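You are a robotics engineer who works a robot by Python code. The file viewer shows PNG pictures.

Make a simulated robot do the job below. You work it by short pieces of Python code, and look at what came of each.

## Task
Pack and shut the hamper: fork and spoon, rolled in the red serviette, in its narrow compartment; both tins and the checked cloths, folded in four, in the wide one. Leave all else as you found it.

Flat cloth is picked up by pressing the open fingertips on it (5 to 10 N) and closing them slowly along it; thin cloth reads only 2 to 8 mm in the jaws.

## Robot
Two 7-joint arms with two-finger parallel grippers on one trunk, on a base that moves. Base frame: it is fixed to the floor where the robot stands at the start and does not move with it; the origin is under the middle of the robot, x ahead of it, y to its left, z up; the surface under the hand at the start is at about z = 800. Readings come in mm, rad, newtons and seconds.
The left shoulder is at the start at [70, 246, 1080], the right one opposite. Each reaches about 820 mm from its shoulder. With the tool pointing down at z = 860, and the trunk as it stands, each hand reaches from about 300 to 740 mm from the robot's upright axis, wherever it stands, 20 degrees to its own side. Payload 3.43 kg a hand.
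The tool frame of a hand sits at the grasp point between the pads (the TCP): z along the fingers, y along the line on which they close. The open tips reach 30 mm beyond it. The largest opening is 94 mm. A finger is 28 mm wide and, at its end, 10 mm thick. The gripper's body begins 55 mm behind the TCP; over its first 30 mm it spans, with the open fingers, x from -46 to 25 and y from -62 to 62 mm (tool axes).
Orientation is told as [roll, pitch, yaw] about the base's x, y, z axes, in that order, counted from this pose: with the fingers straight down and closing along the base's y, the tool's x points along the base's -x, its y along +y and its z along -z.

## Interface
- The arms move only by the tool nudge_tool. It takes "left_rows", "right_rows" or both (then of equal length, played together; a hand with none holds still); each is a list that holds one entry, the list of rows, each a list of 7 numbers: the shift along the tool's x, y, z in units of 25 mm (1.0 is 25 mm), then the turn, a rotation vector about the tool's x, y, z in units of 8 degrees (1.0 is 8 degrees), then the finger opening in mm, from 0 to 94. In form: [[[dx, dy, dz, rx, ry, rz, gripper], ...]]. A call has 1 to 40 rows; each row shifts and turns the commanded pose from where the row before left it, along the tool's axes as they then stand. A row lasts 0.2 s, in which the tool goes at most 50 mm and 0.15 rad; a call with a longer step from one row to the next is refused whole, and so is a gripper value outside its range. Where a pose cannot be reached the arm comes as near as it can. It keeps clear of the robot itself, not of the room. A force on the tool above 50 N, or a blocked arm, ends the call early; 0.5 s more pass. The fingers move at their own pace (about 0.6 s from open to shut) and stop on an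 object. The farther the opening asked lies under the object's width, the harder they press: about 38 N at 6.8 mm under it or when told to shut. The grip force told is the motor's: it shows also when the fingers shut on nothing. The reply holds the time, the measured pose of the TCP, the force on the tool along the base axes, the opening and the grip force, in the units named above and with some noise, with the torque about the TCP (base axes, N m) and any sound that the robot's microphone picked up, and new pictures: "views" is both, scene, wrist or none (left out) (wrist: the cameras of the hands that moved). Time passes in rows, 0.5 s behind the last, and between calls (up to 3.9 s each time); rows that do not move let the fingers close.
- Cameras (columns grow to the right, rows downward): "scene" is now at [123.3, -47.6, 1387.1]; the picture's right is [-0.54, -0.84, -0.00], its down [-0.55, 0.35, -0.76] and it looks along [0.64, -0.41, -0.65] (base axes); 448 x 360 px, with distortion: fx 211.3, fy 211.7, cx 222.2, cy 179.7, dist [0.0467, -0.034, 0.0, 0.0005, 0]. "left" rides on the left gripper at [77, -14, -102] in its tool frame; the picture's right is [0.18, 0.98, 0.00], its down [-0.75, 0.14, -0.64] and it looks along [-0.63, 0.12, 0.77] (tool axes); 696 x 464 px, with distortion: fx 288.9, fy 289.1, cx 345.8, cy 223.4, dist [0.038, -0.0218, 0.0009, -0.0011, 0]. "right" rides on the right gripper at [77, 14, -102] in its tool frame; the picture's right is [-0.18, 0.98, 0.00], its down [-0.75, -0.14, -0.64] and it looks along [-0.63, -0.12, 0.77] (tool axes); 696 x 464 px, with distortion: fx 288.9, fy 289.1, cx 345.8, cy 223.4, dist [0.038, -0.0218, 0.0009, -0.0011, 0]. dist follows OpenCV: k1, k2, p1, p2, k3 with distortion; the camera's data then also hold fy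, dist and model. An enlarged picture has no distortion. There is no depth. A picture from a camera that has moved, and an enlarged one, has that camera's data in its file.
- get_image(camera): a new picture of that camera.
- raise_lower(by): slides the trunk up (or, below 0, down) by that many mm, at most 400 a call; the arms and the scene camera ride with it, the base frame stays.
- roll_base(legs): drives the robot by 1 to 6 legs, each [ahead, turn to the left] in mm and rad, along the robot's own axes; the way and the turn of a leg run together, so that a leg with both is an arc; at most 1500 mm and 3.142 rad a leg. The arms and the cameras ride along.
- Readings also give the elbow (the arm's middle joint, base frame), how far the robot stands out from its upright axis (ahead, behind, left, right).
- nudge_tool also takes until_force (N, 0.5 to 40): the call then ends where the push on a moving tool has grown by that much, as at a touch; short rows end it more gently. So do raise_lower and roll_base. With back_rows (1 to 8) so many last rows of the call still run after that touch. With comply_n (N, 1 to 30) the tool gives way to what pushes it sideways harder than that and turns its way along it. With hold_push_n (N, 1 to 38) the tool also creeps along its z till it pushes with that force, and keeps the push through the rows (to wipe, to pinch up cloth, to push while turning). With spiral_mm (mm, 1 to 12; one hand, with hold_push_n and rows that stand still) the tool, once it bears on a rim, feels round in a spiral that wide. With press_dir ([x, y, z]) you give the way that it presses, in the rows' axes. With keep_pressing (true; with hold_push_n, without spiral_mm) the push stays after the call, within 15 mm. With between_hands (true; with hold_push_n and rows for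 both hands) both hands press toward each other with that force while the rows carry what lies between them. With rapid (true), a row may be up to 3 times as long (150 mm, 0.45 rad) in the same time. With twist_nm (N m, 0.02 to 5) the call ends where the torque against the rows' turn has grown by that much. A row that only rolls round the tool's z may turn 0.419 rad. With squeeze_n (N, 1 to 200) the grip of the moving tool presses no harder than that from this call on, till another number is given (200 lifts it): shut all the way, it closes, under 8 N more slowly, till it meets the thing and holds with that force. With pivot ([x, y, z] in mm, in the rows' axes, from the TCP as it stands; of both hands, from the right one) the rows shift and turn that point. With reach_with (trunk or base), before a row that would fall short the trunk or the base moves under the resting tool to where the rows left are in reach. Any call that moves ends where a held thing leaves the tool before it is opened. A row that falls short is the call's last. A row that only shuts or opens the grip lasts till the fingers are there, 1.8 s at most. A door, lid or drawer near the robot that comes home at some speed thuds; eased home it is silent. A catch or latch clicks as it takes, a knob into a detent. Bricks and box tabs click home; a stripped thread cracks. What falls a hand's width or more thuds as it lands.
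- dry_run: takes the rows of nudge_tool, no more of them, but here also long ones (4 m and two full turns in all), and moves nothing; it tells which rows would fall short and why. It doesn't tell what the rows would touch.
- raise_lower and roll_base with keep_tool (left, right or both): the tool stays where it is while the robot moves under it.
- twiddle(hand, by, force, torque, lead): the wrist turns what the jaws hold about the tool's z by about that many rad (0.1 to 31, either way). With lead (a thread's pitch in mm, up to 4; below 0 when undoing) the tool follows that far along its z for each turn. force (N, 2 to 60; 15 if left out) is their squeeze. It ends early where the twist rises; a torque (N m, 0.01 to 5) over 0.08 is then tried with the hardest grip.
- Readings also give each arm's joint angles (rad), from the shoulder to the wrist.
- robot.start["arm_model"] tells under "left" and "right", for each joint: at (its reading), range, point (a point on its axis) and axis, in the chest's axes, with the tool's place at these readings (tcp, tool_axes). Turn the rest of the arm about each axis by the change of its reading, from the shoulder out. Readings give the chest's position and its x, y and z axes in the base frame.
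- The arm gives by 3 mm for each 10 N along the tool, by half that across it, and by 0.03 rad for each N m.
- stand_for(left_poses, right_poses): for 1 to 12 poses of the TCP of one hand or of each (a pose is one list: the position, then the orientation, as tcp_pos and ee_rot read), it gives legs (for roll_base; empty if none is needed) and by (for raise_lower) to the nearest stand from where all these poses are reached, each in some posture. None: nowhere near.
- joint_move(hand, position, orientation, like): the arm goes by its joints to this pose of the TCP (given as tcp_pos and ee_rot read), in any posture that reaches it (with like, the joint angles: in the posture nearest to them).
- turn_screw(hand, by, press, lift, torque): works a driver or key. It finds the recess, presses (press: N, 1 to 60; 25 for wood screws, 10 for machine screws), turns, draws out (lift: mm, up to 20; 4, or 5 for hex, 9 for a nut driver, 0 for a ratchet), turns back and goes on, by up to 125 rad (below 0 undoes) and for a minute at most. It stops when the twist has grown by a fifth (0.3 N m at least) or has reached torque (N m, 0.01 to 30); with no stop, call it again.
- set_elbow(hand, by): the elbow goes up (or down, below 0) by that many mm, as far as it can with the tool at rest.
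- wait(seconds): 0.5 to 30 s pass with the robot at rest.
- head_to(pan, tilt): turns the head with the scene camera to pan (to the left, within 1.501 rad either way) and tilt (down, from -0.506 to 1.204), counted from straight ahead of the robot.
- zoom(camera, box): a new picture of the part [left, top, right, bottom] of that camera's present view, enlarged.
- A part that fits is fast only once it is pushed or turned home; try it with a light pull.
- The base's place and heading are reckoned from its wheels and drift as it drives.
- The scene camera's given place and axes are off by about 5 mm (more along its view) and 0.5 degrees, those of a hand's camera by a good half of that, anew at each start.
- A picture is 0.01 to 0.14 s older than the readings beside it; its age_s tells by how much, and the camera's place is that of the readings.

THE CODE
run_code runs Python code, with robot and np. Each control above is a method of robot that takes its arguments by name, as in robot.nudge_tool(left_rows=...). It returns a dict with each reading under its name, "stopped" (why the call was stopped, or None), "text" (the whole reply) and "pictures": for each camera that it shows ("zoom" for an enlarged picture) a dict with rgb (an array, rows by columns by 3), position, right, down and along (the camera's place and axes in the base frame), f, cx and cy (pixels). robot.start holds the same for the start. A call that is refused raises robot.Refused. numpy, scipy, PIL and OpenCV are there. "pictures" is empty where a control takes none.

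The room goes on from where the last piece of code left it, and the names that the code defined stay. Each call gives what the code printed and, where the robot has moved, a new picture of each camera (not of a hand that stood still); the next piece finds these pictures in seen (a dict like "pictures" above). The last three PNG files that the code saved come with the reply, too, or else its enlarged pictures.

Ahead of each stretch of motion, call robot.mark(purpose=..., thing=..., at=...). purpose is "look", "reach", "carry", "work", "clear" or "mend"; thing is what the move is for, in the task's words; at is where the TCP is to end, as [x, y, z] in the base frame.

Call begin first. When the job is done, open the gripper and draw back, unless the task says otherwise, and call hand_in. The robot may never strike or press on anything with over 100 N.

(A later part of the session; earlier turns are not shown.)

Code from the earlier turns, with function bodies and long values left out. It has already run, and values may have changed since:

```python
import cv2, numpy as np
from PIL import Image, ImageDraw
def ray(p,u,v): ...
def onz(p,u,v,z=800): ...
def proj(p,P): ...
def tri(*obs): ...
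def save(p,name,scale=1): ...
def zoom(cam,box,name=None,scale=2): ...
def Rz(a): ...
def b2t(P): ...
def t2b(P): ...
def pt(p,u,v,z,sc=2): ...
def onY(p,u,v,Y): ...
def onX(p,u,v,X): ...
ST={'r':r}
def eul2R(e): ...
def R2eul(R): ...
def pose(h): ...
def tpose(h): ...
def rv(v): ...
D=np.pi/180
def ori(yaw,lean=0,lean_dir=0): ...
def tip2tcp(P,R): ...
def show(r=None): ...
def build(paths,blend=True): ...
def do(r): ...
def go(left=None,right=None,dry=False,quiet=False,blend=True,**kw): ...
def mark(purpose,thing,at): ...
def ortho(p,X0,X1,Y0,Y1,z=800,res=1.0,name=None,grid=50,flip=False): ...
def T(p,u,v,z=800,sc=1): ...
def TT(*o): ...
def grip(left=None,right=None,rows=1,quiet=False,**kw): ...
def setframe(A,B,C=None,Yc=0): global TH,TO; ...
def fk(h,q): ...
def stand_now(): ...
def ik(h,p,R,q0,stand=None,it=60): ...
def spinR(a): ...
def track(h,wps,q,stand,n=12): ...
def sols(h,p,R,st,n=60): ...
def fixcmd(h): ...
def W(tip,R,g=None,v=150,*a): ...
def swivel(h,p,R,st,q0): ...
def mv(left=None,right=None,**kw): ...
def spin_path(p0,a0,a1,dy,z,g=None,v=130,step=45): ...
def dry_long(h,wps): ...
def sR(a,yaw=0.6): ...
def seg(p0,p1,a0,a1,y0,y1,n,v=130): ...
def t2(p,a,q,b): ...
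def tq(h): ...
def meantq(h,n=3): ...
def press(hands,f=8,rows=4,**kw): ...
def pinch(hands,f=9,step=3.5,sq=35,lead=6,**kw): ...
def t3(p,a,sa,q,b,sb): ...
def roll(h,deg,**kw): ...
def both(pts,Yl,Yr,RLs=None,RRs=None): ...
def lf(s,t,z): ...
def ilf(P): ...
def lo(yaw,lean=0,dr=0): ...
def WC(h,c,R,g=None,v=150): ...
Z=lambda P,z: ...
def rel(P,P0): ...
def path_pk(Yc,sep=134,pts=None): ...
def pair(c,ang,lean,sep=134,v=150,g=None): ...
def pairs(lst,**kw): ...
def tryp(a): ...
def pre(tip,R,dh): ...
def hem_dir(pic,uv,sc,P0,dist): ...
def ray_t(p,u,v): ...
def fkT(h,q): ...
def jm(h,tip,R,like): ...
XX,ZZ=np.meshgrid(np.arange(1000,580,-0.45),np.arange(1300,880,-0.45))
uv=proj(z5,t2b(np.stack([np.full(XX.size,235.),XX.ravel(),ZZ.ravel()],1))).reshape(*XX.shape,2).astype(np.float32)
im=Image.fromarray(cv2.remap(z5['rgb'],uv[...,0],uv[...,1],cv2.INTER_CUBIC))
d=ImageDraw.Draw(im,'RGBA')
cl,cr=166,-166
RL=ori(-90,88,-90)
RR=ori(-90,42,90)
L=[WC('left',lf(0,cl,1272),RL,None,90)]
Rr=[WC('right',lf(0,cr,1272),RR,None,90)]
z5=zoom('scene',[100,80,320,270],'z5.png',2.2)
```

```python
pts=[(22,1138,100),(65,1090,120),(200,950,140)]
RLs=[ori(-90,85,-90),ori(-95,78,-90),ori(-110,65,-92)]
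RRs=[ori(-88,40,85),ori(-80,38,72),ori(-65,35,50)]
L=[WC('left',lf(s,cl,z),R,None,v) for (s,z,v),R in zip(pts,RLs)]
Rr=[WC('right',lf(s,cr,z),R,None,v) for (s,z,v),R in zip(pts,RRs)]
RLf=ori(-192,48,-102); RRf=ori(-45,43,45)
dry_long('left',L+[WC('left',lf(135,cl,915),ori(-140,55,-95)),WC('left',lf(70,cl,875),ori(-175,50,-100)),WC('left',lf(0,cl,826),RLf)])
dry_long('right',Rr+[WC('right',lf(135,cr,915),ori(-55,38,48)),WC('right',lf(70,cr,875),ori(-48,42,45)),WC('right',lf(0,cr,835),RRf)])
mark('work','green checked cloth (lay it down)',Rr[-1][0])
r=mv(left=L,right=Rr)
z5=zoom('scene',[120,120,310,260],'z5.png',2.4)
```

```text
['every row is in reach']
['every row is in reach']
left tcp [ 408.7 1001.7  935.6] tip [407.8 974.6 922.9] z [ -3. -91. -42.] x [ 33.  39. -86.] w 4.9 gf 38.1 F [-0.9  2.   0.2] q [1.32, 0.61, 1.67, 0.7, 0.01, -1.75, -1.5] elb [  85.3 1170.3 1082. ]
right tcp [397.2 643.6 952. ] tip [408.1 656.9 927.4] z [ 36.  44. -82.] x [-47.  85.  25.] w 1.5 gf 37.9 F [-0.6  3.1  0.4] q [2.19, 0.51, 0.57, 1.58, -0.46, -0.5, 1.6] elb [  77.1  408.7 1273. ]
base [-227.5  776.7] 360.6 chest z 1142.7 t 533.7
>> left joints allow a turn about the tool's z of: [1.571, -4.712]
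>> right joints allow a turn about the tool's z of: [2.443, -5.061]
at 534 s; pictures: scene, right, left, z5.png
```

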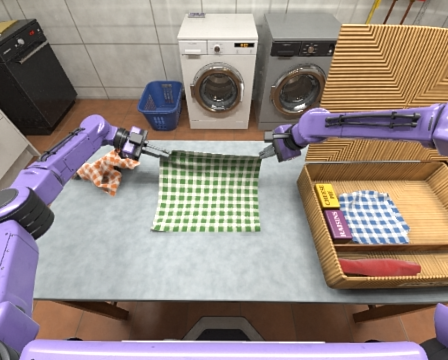

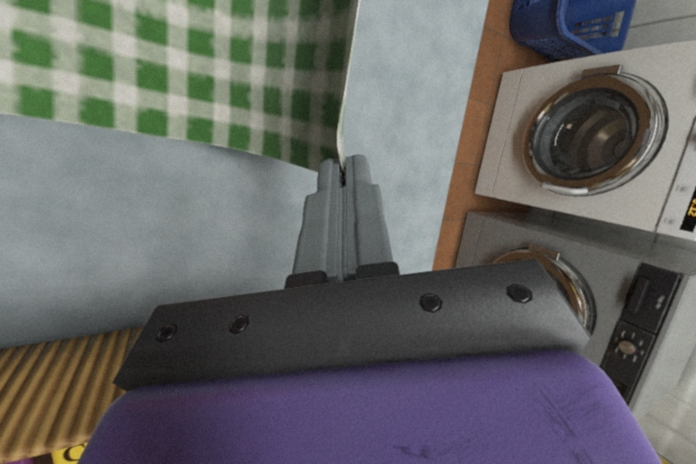

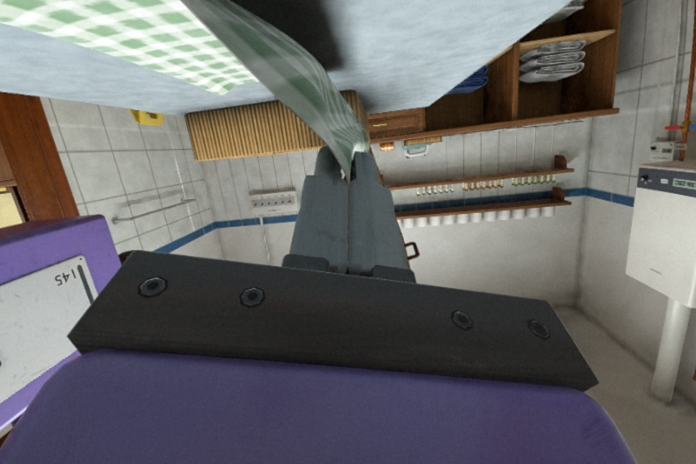

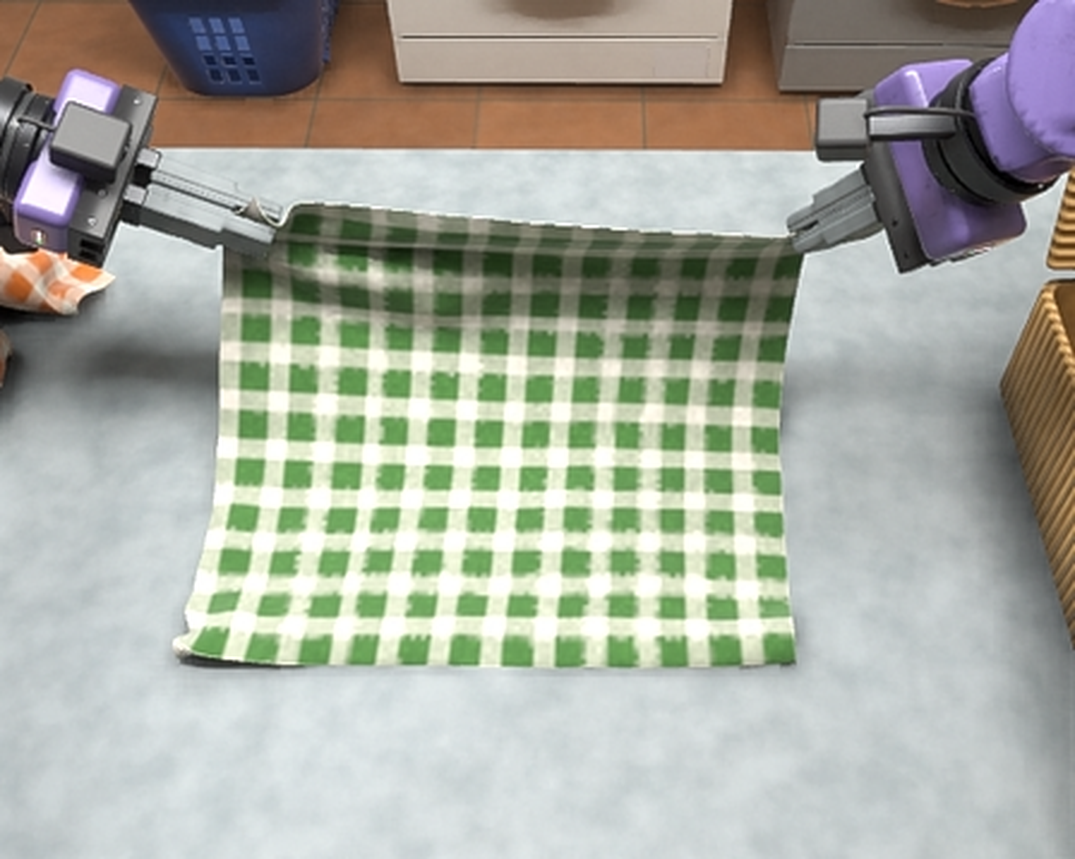

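```python
BL=ilf(T(z5,178/2.4,657/2.4,z=806)); BR=ilf(T(z5,795/2.4,664/2.4,z=802)); BM=ilf(T(z5,490/2.4,666/2.4,z=802)); print(BL,BM,BR, ilf(T(z5,215/2.4,480/2.4,z=802)), ilf(T(z5,782/2.4,480/2.4,z=802)))
s0=BM[0]; tl_,tr_=min(BL[1],BR[1]+338),BR[1]
print(s0,tl_,tr_)
arc=[(s0+130,945,120),(s0+68,915,110),(s0+24,872,90)]
RLs=[ori(-138,56,-95),ori(-165,51,-99),ori(-185,48,-101)]; RRs=[ori(-56,38,48),ori(-49,41,45),RRf]
k=[0.3,0.7,1]
L=[WC('left',lf(s,cl+(tl_-4-cl)*kk,z),R,None,v) for (s,z,v),R,kk in zip(arc,RLs,k)]+[WC('left',lf(s0,tl_-5,828),RLf,None,60)]
Rr=[WC('right',lf(s,cr+(tr_+3-cr)*kk,z),R,None,v) for (s,z,v),R,kk in zip(arc,RRs,k)]+[WC('right',lf(s0+4,tr_+4,834),RRf,None,60)]
mark('work','green checked cloth (first fold)',Rr[-1][0])
r=mv(left=L,right=Rr)
z5=zoom('scene',[120,150,310,270],'z5.png',2.4)
```

```text
[ -7.7 197.1 806. ] [ -8.5  22.5 802. ] [  -4.7 -148.5  802. ] [112.8 201.7 802. ] [ 118.3 -152.2  802. ]
-8.5475470336238 189.45982157917956 -148.54017842082044
left tcp [ 218.6 1003.9  838.2] tip [214.  982.1 818. ] z [-15. -72. -67.] x [ 98. -21.   0.] w 4.9 gf 38.6 F [0.4 2.1 0.3] q [0.98, 1.15, 1.79, 1.69, -0.59, -1.34, -2.77] elb [ -40.1 1280.  1068. ]
right tcp [191.6 664.5 837. ] tip [206.1 679.  815.1] z [ 48.  48. -73.] x [-71.  71.   0.] w 1.5 gf 38.6 F [-0.7  3.8  0.8] q [2.27, 0.09, 0.14, 2.33, -0.76, 0.8, 1.12] elb [  88.5  514.9 1307. ]
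base [-227.5  776.7] 360.6 chest z 1143.2 t 537.7
>> left joints allow a turn about the tool's z of: [0.349, -6.283]
>> right joints allow a turn about the tool's z of: [4.712, -1.047]
at 538 s; pictures: scene, right, left, z5.png
```

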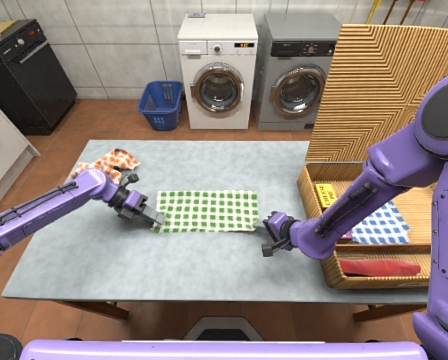

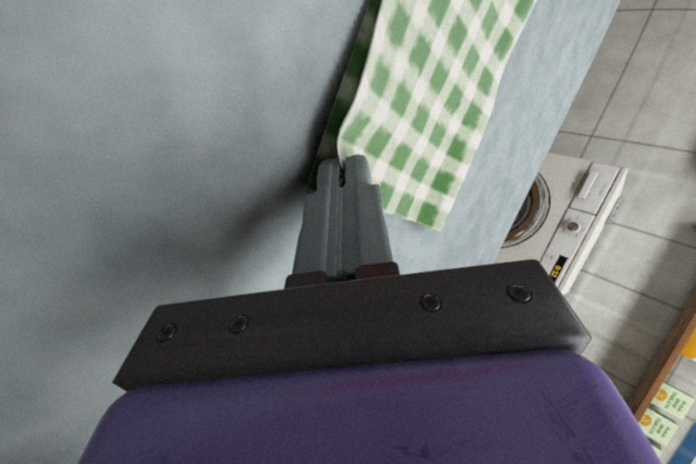

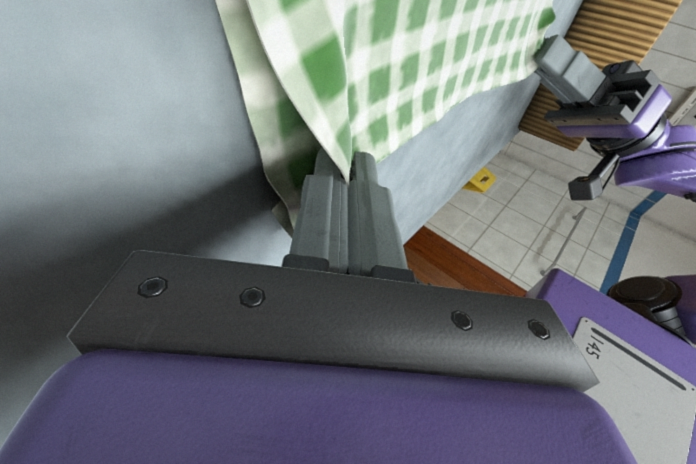

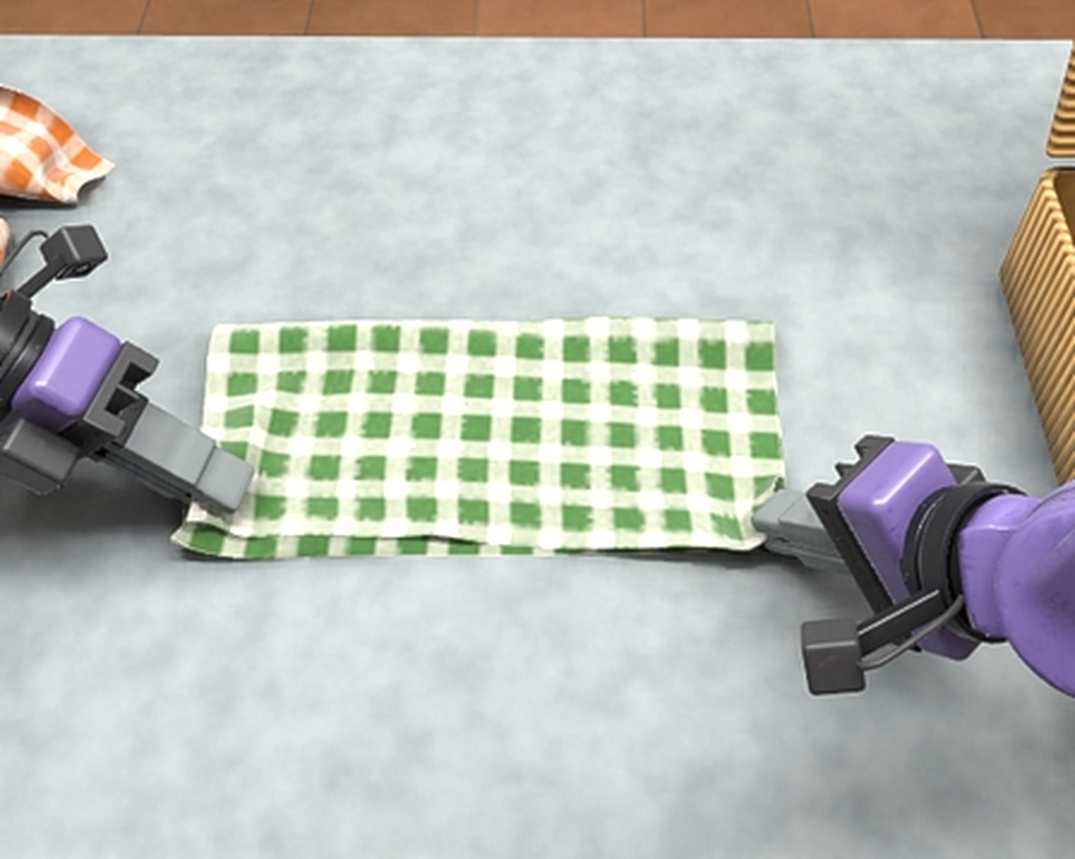

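```python
Fm=np.array(T(z5,496/2.4,321/2.4,z=806)); Nm=np.array(T(z5,487/2.4,543/2.4,z=805)); print(Fm,Nm)
pl_,Rl_=tpose('left'); tL=pl_+30*Rl_[:,2]; pr_,Rr_=tpose('right'); tR=pr_+30*Rr_[:,2]
L=[W(tL+[0,0,2],RLf,16,40,0.6),W(tL+[4,22,14],RLf,16,60),W(tL+[12,45,55],ori(-188,40,-100),20,110)]
Rr=[W(tR+[0,0,3],RRf,14,40,0.6),W(tR+[-15,-15,14],RRf,14,60),W(tR+[-22,-20,55],ori(-40,35,45),20,110)]
mark('clear','green checked cloth',Rr[-1][0])
ang=np.degrees(np.arctan2(*(Fm-Nm)[[1,0]])); u=np.array([np.cos(ang*D),np.sin(ang*D),0]); w=np.array([-u[1],u[0],0])
c0=(Fm+Nm)/2+11*w; Pn=c0-67*u; Pf=c0+67*u; print(ang,Pn,Pf,np.linalg.norm(Fm-Nm))
RR=ori(ang); RL=ori(ang-180)
L2=[W([290,940,890],ori(ang-180,20,-90),36,170),W(Z(Pf,835),RL,46,130)]
R2=[W([195,750,890],ori(-20,16,45),36,170),W(Z(Pn,835),RR,46,130)]
print(tryp(dict(left=L+L2,right=Rr+R2)))
```

```text
[348.3 839.8 806. ] [196.4 836.2 805. ]
1.366409330880568 [205.1 847.4 805.5] [339.1 850.6 805.5] 151.9520059310952
dry 17 rows: ['every row is in reach']
at 538 s; pictures: scene
```

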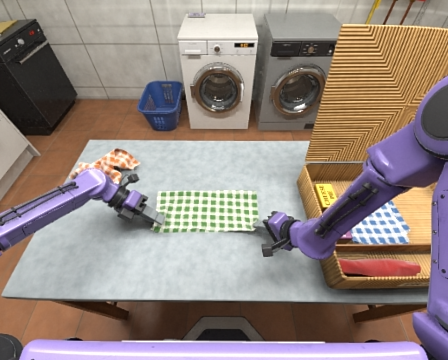

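```python
r=mv(left=L,right=Rr,quiet=True)
mark('reach','green checked cloth (middle line)',Z(Pn,832))
r=mv(left=L2,right=R2)
```

```text
left tcp [338.7 850.4 864.7] tip [338.8 850.5 834.7] z [   0.    0. -100.] x [100.   2.   0.] w 44.5 gf 0.1 F [-0.6  0.7  0.6] q [1.44, 0.34, 1.5, 1.29, -1.14, -1.72, -1.66] elb [ 118.8 1099.9 1104. ]
right tcp [203.8 847.2 863.7] tip [203.7 847.2 833.7] z [  -0.   -0. -100.] x [-100.   -2.    0.] w 47.1 gf 0.1 F [-0.4  1.1 -0.8] q [2.18, -0.26, 0.7, 1.58, -0.42, -0.89, 1.36] elb [  85.8  629.9 1281. ]
base [-227.5  776.7] 360.6 chest z 1142.6 t 543.3
>> left joints allow a turn about the tool's z of: [1.396, -5.585]
>> right joints allow a turn about the tool's z of: [0.349, -5.061]
at 543 s; pictures: scene, right, left
```

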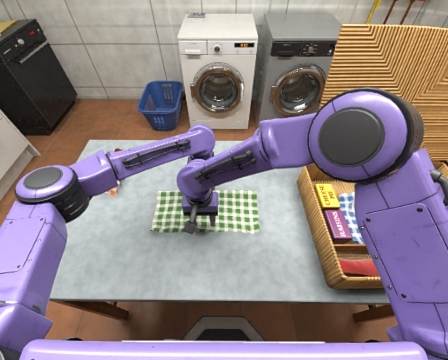

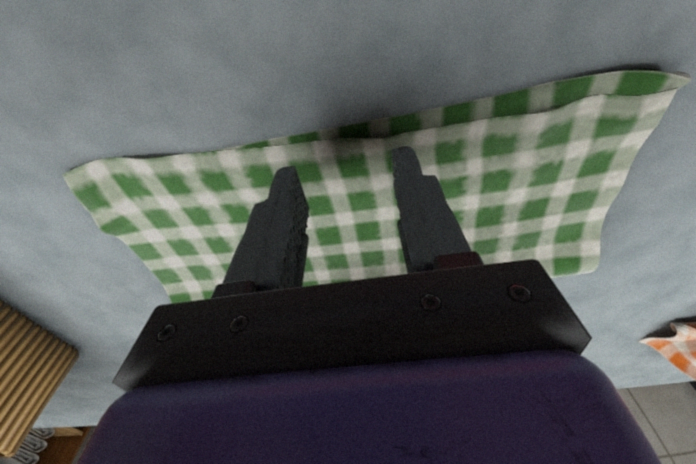

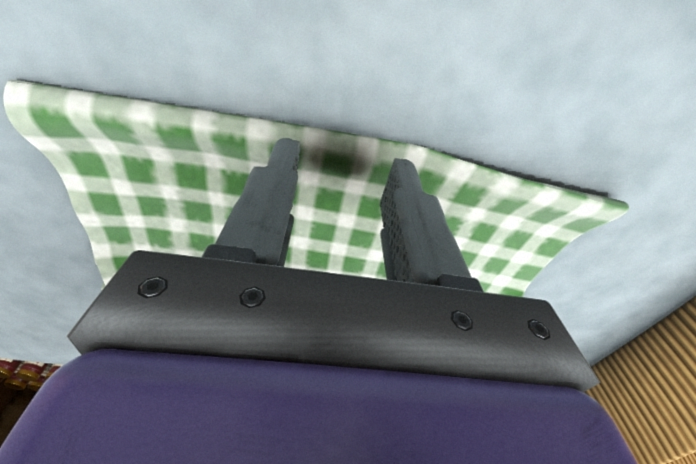

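```python
pr=seen['right']; pl=seen['left']
for n,uv,z in [('NR',(65,177),803),('NL up',(676,90),806),('NL lo',(690,76),806),('up',(345,138),805),('lo',(345,125),802)]:
    print(n,rel(T(pr,*uv,z=z),Pn))
for n,uv,z in [('FR',(629,205),806),('FL',(5,84),806),('F',(345,132),808)]:
    print(n,rel(T(pl,*uv,z=z),Pf))
```

```text
NR [ -16.3 -180. ]
NL up [ -3.7 174.4]
NL lo [-10.1 178.6]
up [-9.9  0.6]
lo [-16.2   1.8]
FR [  -4.4 -195.7]
FL [  4.9 179.7]
F [12.2  3.2]
at 543 s; pictures: none, as the robot has not moved
```

```python
Pn=Pn+7*w+1*u; Pf=Pf+4*w+1*u
mark('work','green checked cloth (pinch middle line)',Z(Pn,832))
r=mv(left=[W(Z(Pf,804),RL,46,70)],right=[W(Z(Pn,804),RR,46,70)],quiet=True)
r=pinch(['left','right'],lead=4)
```

```text
left tcp [339.7 854.5 831.7] tip [339.3 854.6 801.7] z [  -1.    0. -100.] x [100.   2.  -1.] w 1.9 gf 23.8 F [-0.2  1.3  9.5] q [1.37, 0.32, 1.51, 1.22, -1.19, -1.68, -1.71] elb [ 117.4 1093.6 1085. ]
right tcp [203.9 854.5 832.4] tip [204.  854.5 802.4] z [   0.    0. -100.] x [-100.   -2.   -0.] w 1.9 gf 37.9 F [-1.3  0.7  8.6] q [2.05, -0.26, 0.71, 1.52, -0.56, -0.88, 1.43] elb [ 100.6  631.4 1250. ]
base [-227.5  776.7] 360.6 chest z 1142.9 t 549.8
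>> left_mean force: [0.5, -0.79, 7.97]
>> right_mean force: [-0.42, -1.02, 8.42]
>> left joints allow a turn about the tool's z of: [1.222, -5.585]
>> right joints allow a turn about the tool's z of: [0.524, -4.887]
at 550 s; pictures: scene, right, left
```

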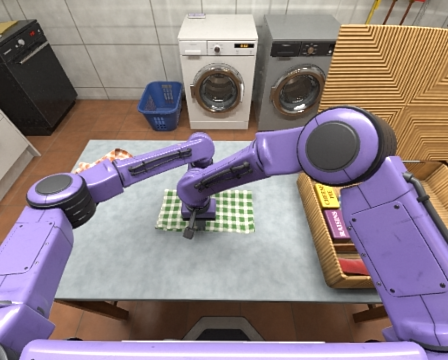

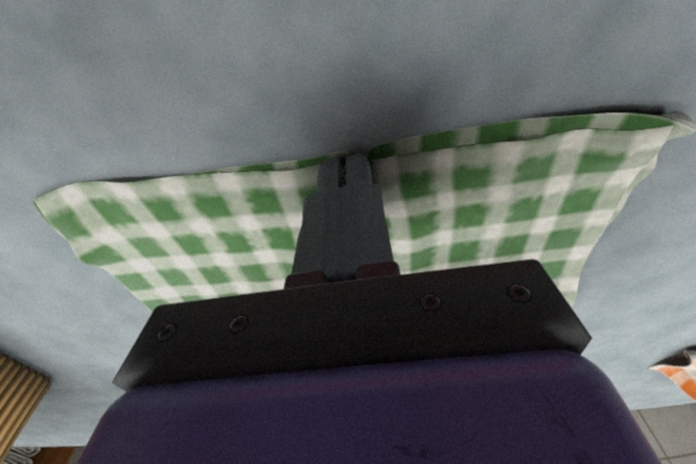

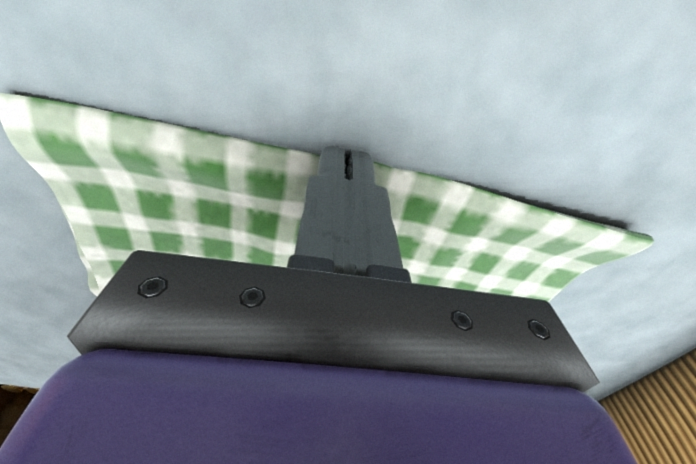

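```python
pr=seen['right']
print(rel(T(pr,672,127,z=806),Pn),rel(T(pr,696,122,z=806),Pn),rel(T(pr,34,202,z=803),Pn))
grip(left=0,right=0,rows=1,quiet=True)
fixcmd('left'); fixcmd('right')
mark('work','green checked cloth (second fold)',Z(Pn,1030))
c0=(Pn+Pf)/2
r=mv(left=[W(Z(Pf,830),RL,0,60),W(Z(Pf+[0,-20,0],990),RL,0,120)],right=[W(Z(Pn,830),RR,0,60),W(Z(Pn+[0,-20,0],990),RR,0,120)])
z6=zoom('right',[230,0,470,230],'z6.png',1.4); z7=zoom('left',[230,0,470,230],'z7.png',1.4)
```

```text
[ -1.8 150. ] [ -2.5 160.2] [ -17.9 -170.6]
left tcp [ 341.7  833.2 1018.2] tip [341.6 833.3 988.2] z [  -1.    0. -100.] x [100.   2.  -0.] w 1.9 gf 23.3 F [-1.2  0.1 -0.4] q [1.71, 0.29, 1.56, 1.24, -0.78, -2.02, -1.5] elb [ 122.6 1085.  1181. ]
right tcp [ 207.   834.2 1018.7] tip [206.9 834.2 988.7] z [  -0.   -0. -100.] x [-100.   -2.    0.] w 1.9 gf 38.1 F [-0.1  0.9 -0.8] q [2.4, -0.02, 0.91, 1.63, -0.27, -1.28, 1.45] elb [  56.  567. 1344.]
base [-227.5  776.7] 360.6 chest z 1142.7 t 553.2
>> left joints allow a turn about the tool's z of: [1.92, -4.887]
>> right joints allow a turn about the tool's z of: [1.396, -5.585]
at 554 s; pictures: scene, right, left, z6.png, z7.png
```

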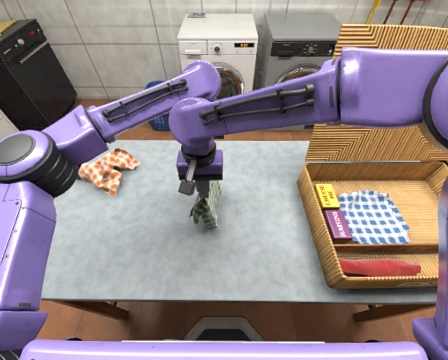

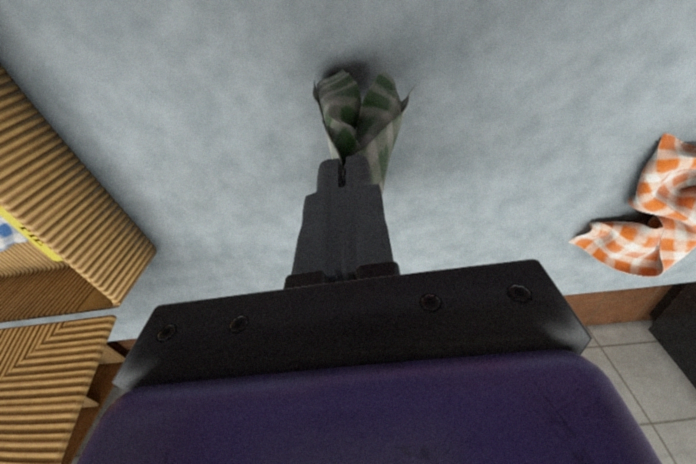

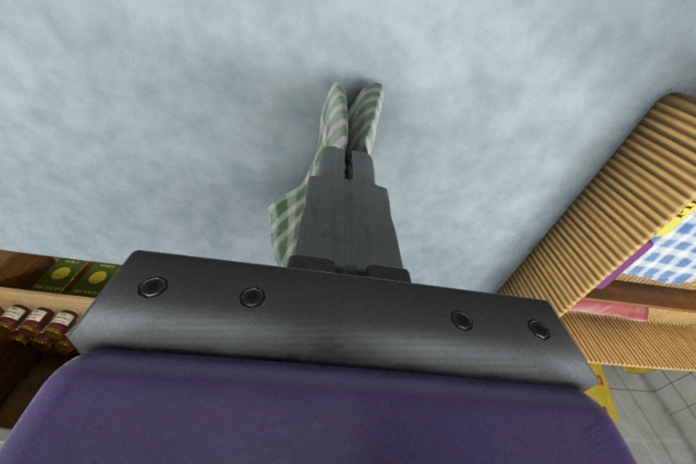

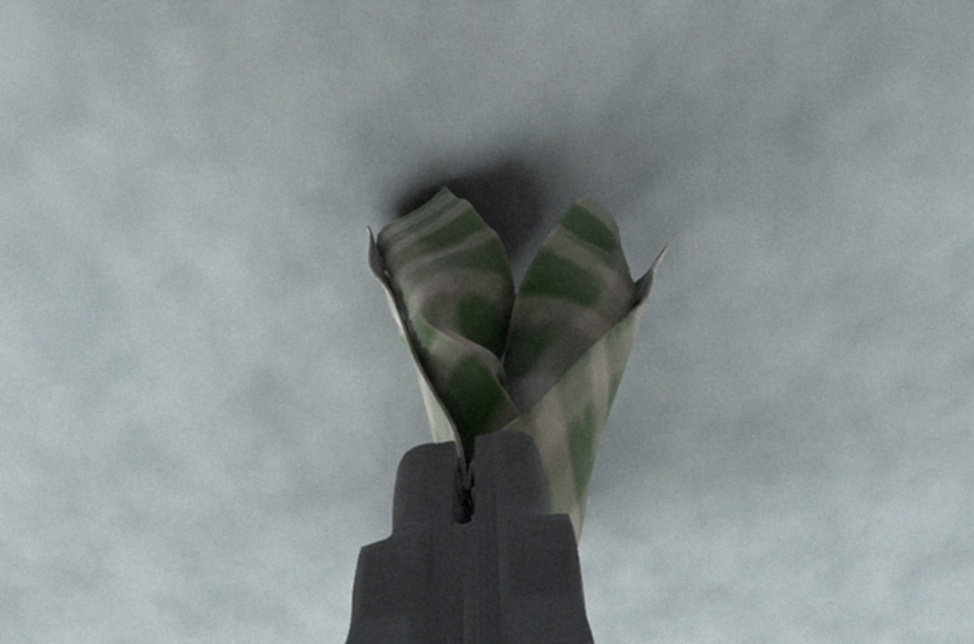

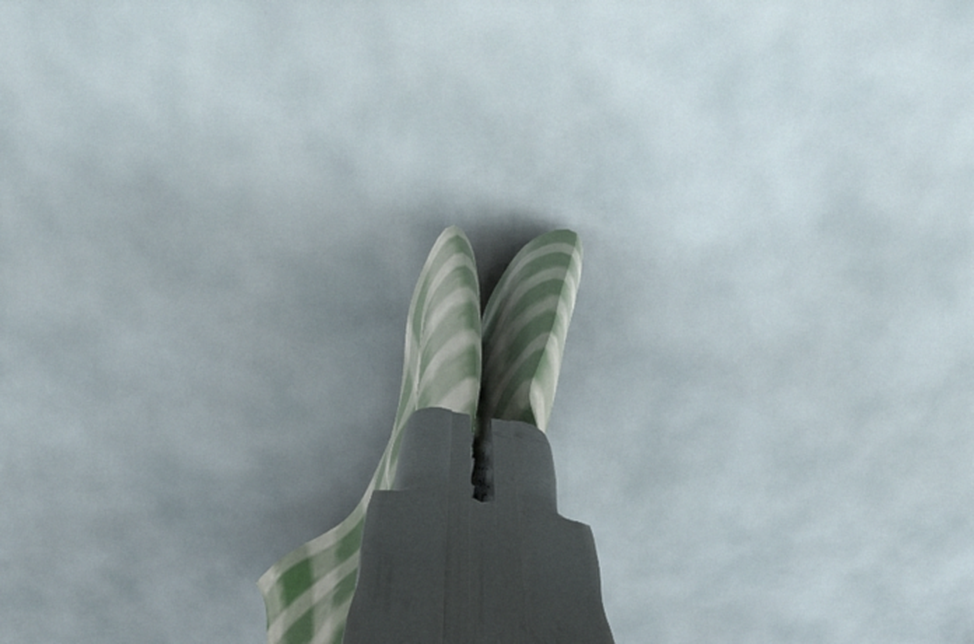

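```python
z5=zoom('scene',[170,170,245,240],'z5.png',2.4)
z6=zoom('right',[295,55,425,170],'z6.png',1.5)
```

```text
at 555 s; pictures: z5.png, z6.png
```

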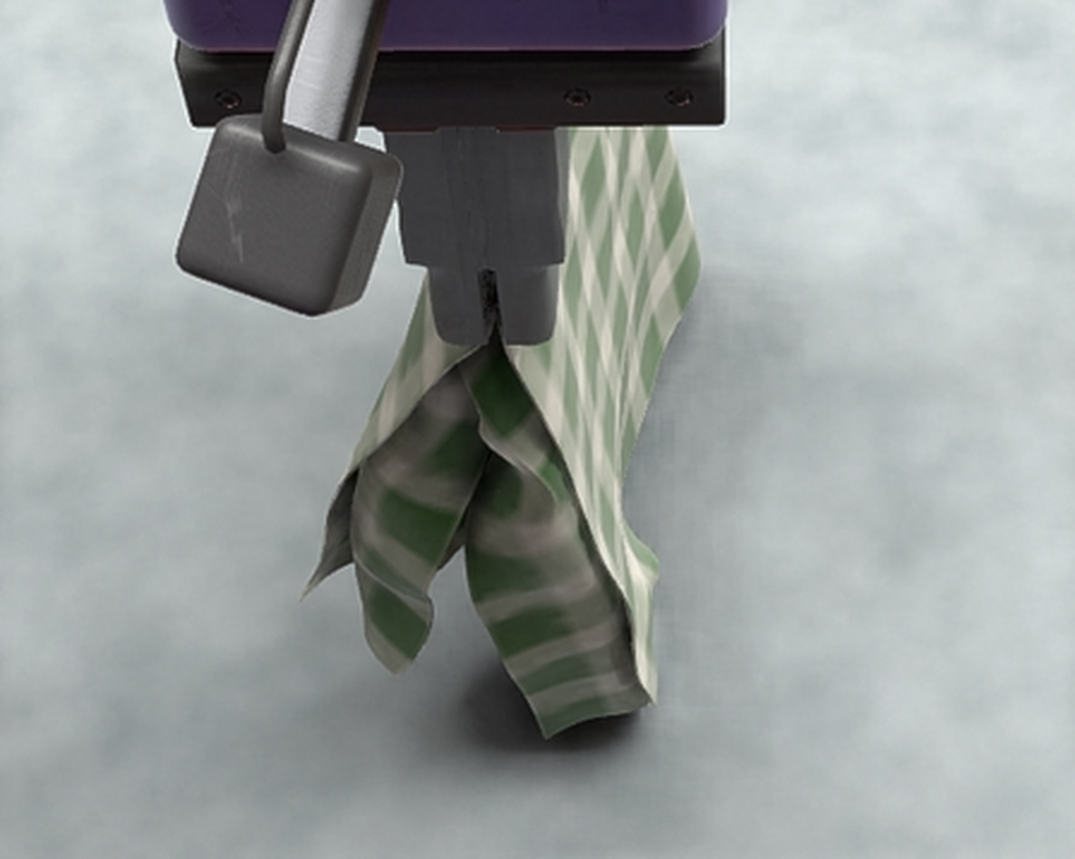

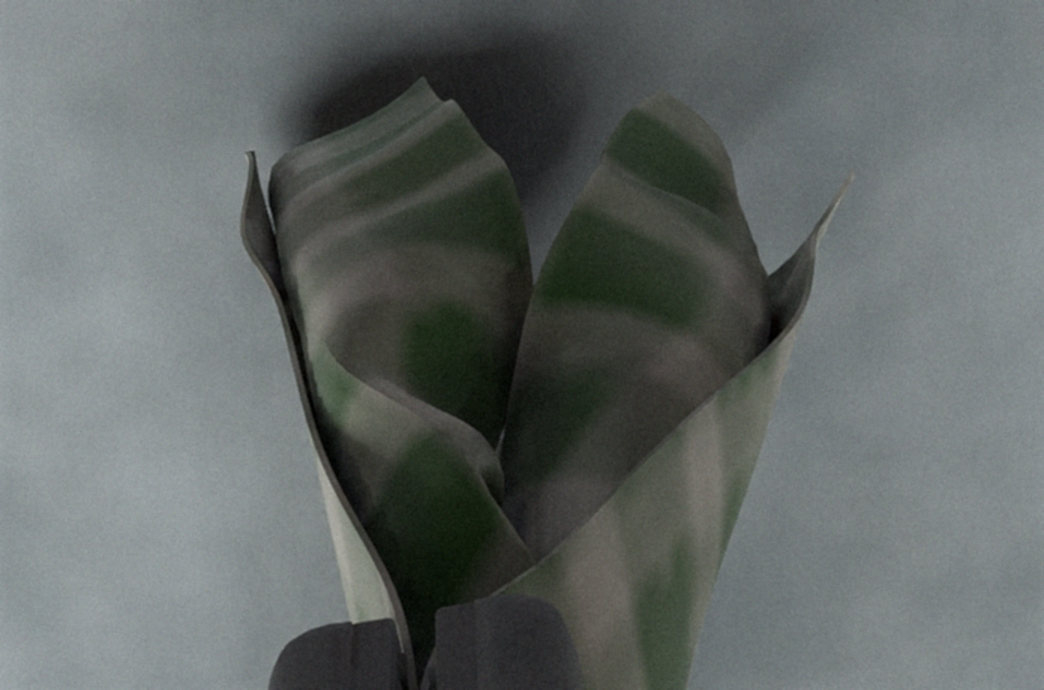

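```python
for n,a_,b_ in [('inner L',(400,675),(665,95)),('inner R',(547,738),(423,78)),('outer L',(302,600),(855,172)),('outer R',(655,703),(250,150)),('mid',(487,450),(500,470)),('fold',(565,500),(322,340)),('in L edge',(432,600),(605,150)),('in R edge',(465,560),(530,280))]:
    print(n,t3(z5,a_,2.4,z6,b_,1.5))
```

```text
inner L (array([196. , 867.1, 837.3]), [2.5, 2.5])
inner R (array([195.6, 831.6, 802.1]), [2.1, 2.1])
outer L (array([202.7, 889.3, 864.6]), [2.8, 2.8])
outer R (array([199. , 803.2, 815.7]), [2.1, 2.1])
mid (array([218.2, 839.8, 909.1]), [0.5, 0.5])
fold (array([195.8, 821.3, 922.9]), [2.4, 2.4])
in L edge (array([189.4, 854.8, 888.6]), [3.2, 3.2])
in R edge (array([204.9, 846.3, 880.8]), [0.6, 0.6])
at 555 s; pictures: none, as the robot has not moved
```

```python
Yr=834
seq=[(40,962,60),(42,945,50),(0,915,60),(-6,880,60),(0,840,60)]
L=[W([341,Yr+dy,z],RL,0,v) for dy,z,v in seq]; Rr=[W([206.5,Yr+dy,z],RR,0,v) for dy,z,v in seq]
mark('mend','green checked cloth (inner layer slipped)',Rr[-1][0])
r=mv(left=L,right=Rr)
z5=zoom('scene',[130,160,290,255],'z5.png',2.4)
```

```text
left tcp [342.3 833.6 868.4] tip [342.2 833.7 838.4] z [  -1.    0. -100.] x [100.   2.  -0.] w 1.9 gf 23.5 F [-0.9 -0.1  1.4] q [1.43, 0.28, 1.52, 1.23, -1.13, -1.75, -1.64] elb [ 122.5 1082.8 1103. ]
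right tcp [207.5 833.5 868.8] tip [207.5 833.4 838.8] z [  -0.   -0. -100.] x [-100.   -2.    0.] w 1.9 gf 38.1 F [-0.2  0.9 -1. ] q [2.16, -0.18, 0.73, 1.61, -0.51, -0.92, 1.4] elb [  93.4  609.2 1281. ]
base [-227.5  776.7] 360.6 chest z 1143.8 t 559.3
>> left joints allow a turn about the tool's z of: [1.396, -5.411]
>> right joints allow a turn about the tool's z of: [0.873, -5.061]
at 559 s; pictures: scene, right, left, z5.png
```

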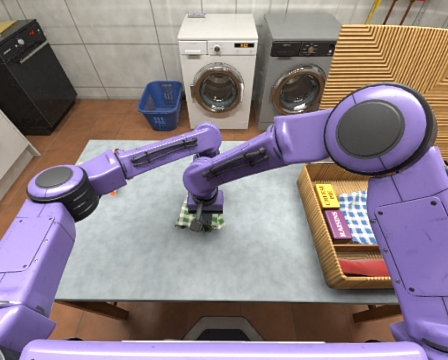

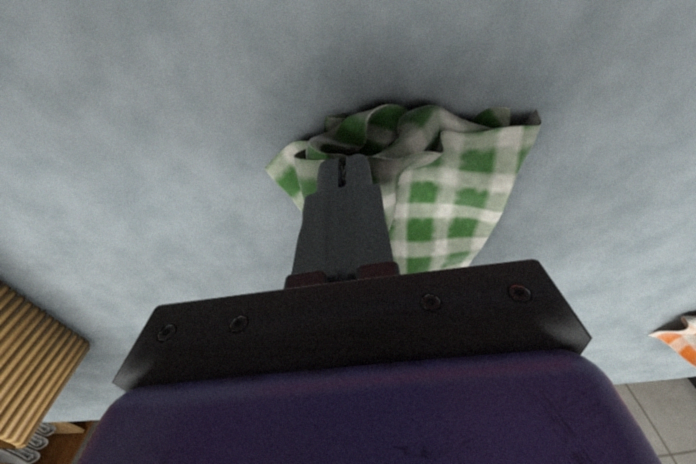

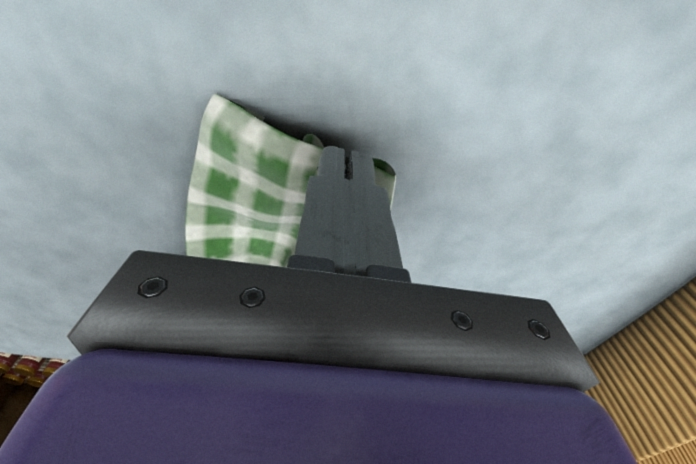

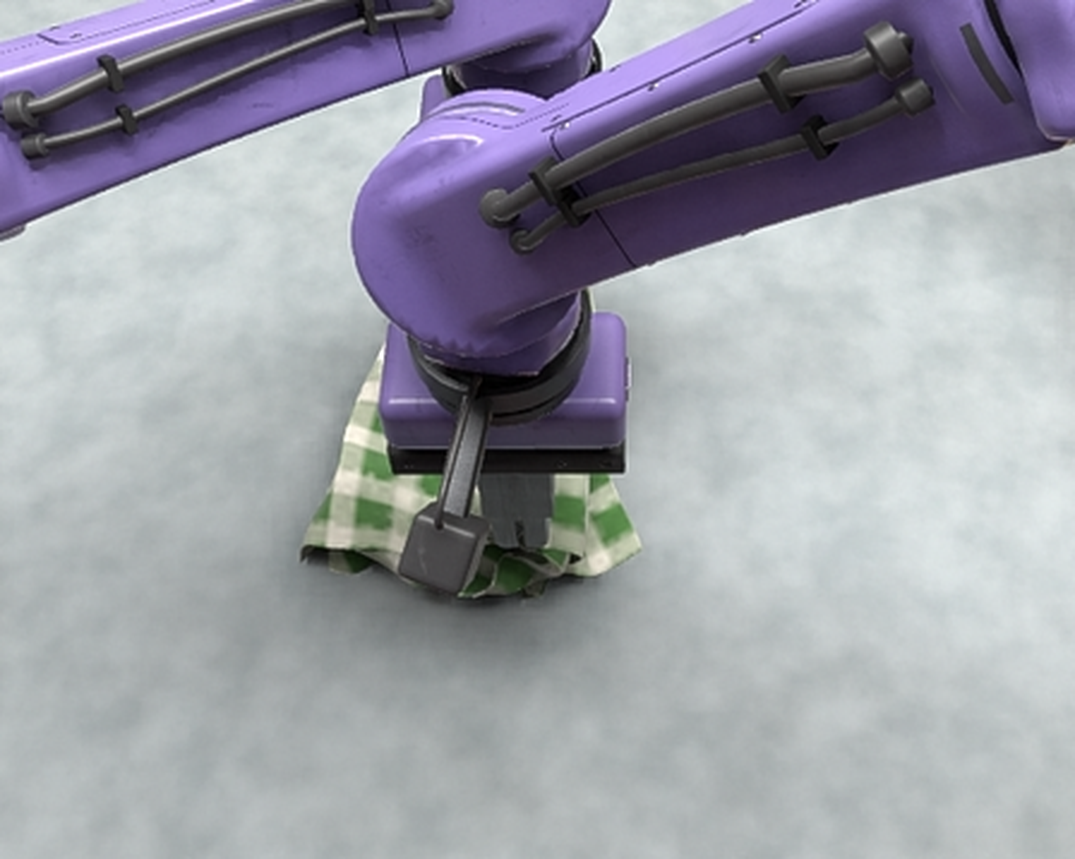

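```python
L=[W([341,834,832],RL,24,30,0.6),W([341,838,885],RL,26,110),W([250,985,890],ori(-130,15,-90),28,180),W([190,1000,880],ori(-75,20,-70),28,180)]
Rr=[W([206.5,834,832],RR,24,30,0.6),W([206,830,885],RR,26,110),W([190,770,890],ori(20,0,0),28,150),W([180,735,880],ori(45,0,0),28,150)]
mark('mend','green checked cloth (outer corners)',Rr[-1][0])
r=mv(left=L,right=Rr)
z5=zoom('scene',[160,175,250,245],'z5.png',2.4)
z6=zoom('right',[250,60,696,330],'z6.png',1.5); z7=zoom('left',[150,60,550,330],'z7.png',1.5)
```

```text
left tcp [ 188.1 1008.6  908.4] tip [191.5 999.1 880.1] z [ 11. -32. -94.] x [-24.  91. -33.] w 27.0 gf 0.1 F [0.4 1.3 1.3] q [1.56, 1.34, 1.4, 2.22, -1.18, -1.31, -0.11] elb [ -68.8 1302.9 1138. ]
right tcp [180.7 734.9 909.6] tip [180.6 734.9 879.6] z [  -0.    0. -100.] x [-71. -71.   0.] w 27.0 gf 0.0 F [-0.6  1.9 -0.7] q [2.24, 0.26, 0.8, 1.99, -0.8, -1.02, 0.79] elb [  86.2  485.  1304. ]
base [-227.5  776.7] 360.6 chest z 1143.4 t 563.9
>> left joints allow a turn about the tool's z of: [2.793, -3.142]
>> right joints allow a turn about the tool's z of: [2.793, -4.189]
at 564 s; pictures: scene, right, left, z5.png, z6.png, z7.png
```

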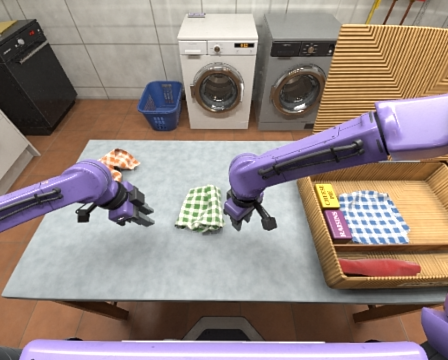

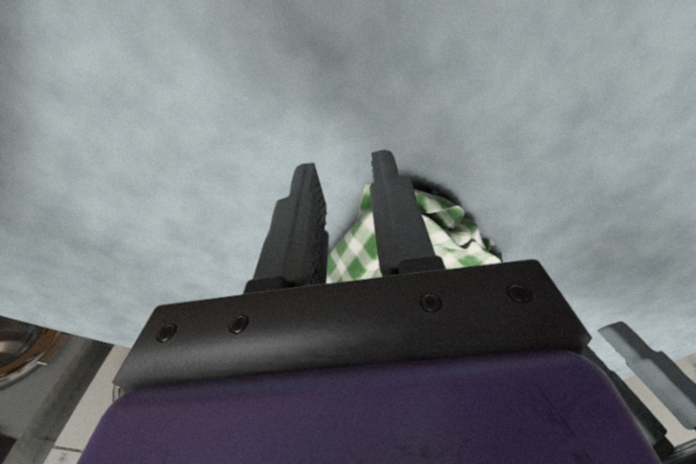

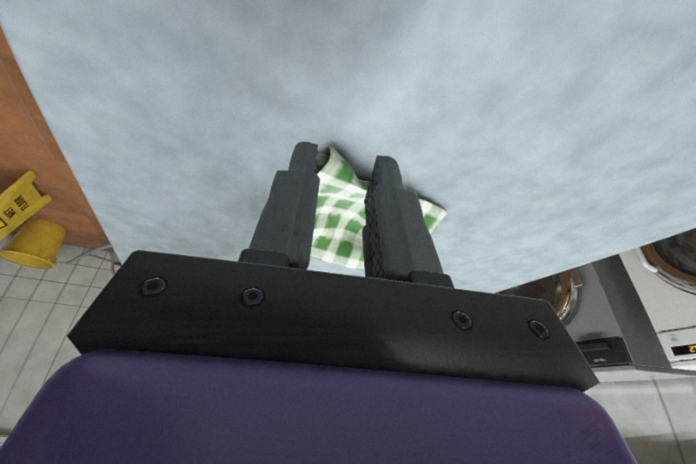

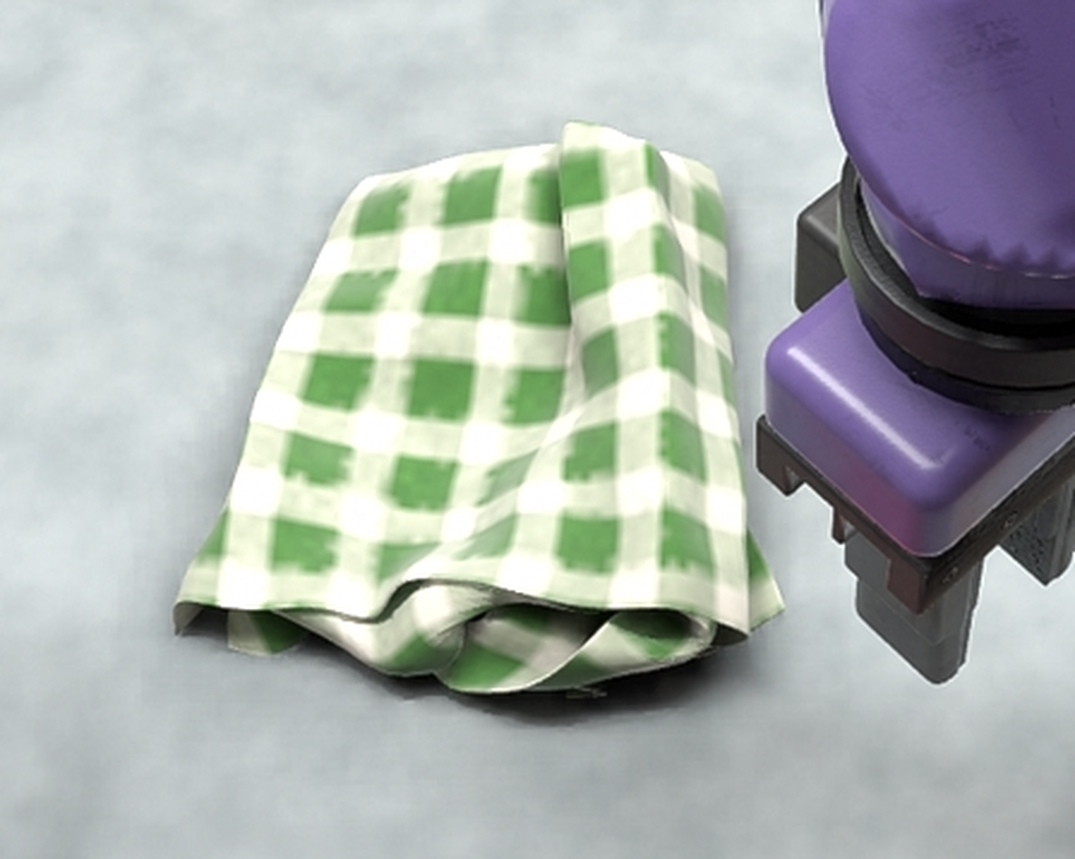

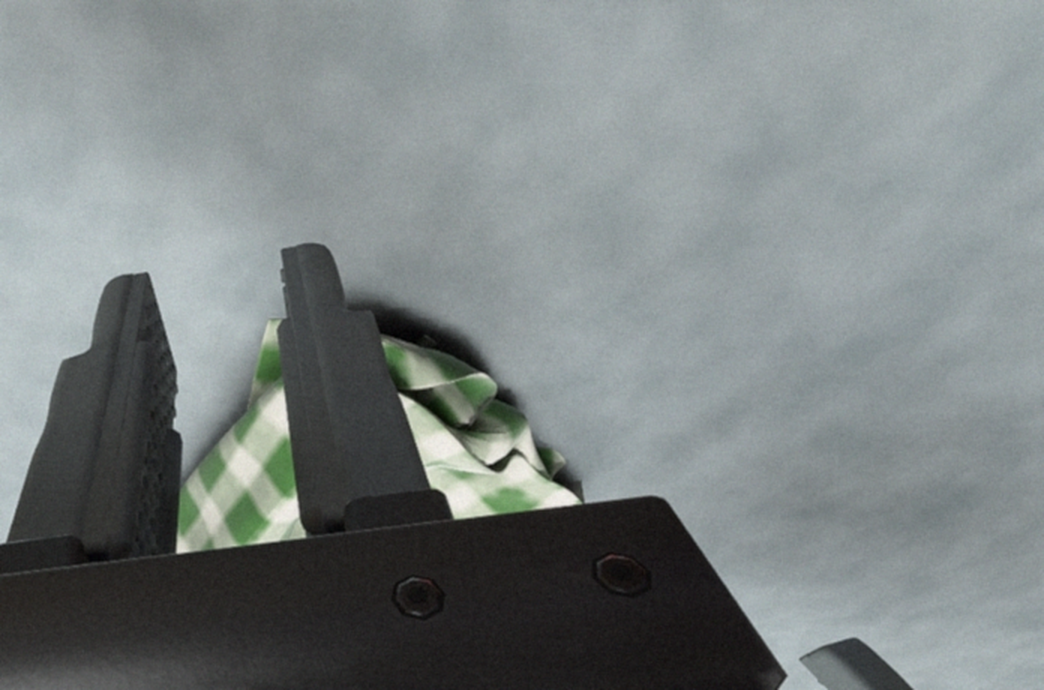

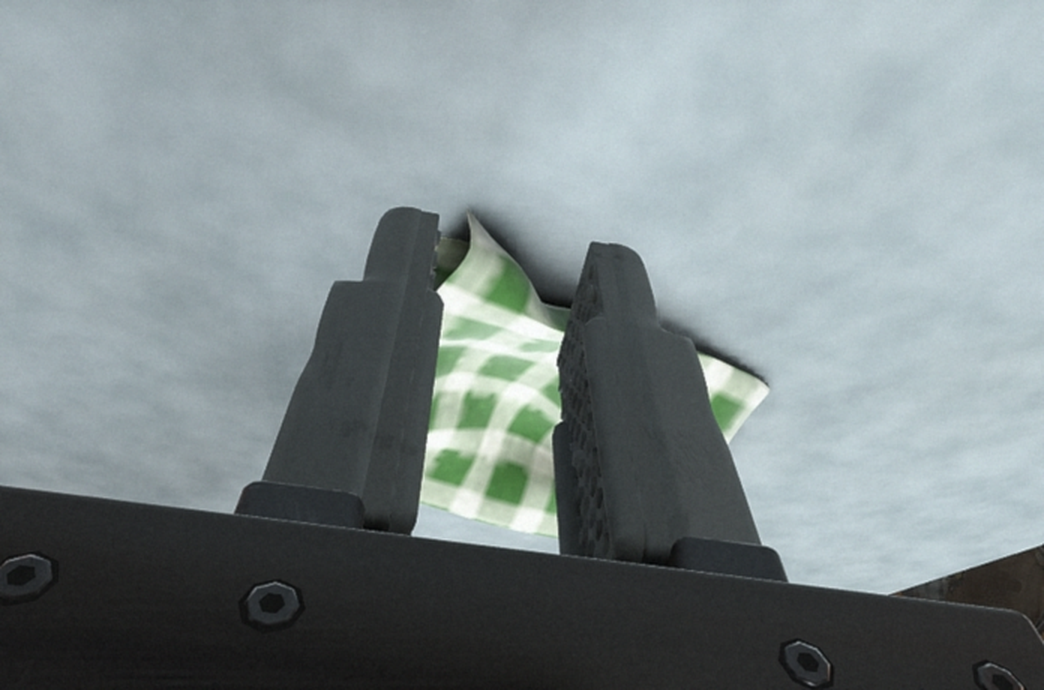

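```python
z8=zoom('left',[305,135,385,205],'z8.png',1.4)
z9=zoom('scene',[168,212,200,238],'z9.png',1.8)
for n,a_,b_ in [('tip',(176,635),(470,212)),('curl',(178,603),(470,245)),('white',(245,585),(452,302)),('green',(212,545),(505,283)),('far end',(365,178),(768,384))]:
    print(n,t3(z5,a_,2.4,z7,b_,1.5))
print(T(z5,230/2.4,650/2.4,z=803),T(z5,785/2.4,608/2.4,z=803))
```

```text
tip (array([203.8, 940. , 798. ]), [3.0, 3.0])
curl (array([206.3, 937.7, 810.3]), [3.8, 3.8])
white (array([208. , 918.4, 818.8]), [3.5, 3.5])
green (array([222.3, 930.1, 813.7]), [3.5, 3.5])
far end (array([360.6, 904.6, 795.4]), [2.2, 2.2])
[200.5 923.4 803. ] [215.2 773.9 803. ]
at 564 s; pictures: z8.png, z9.png
```

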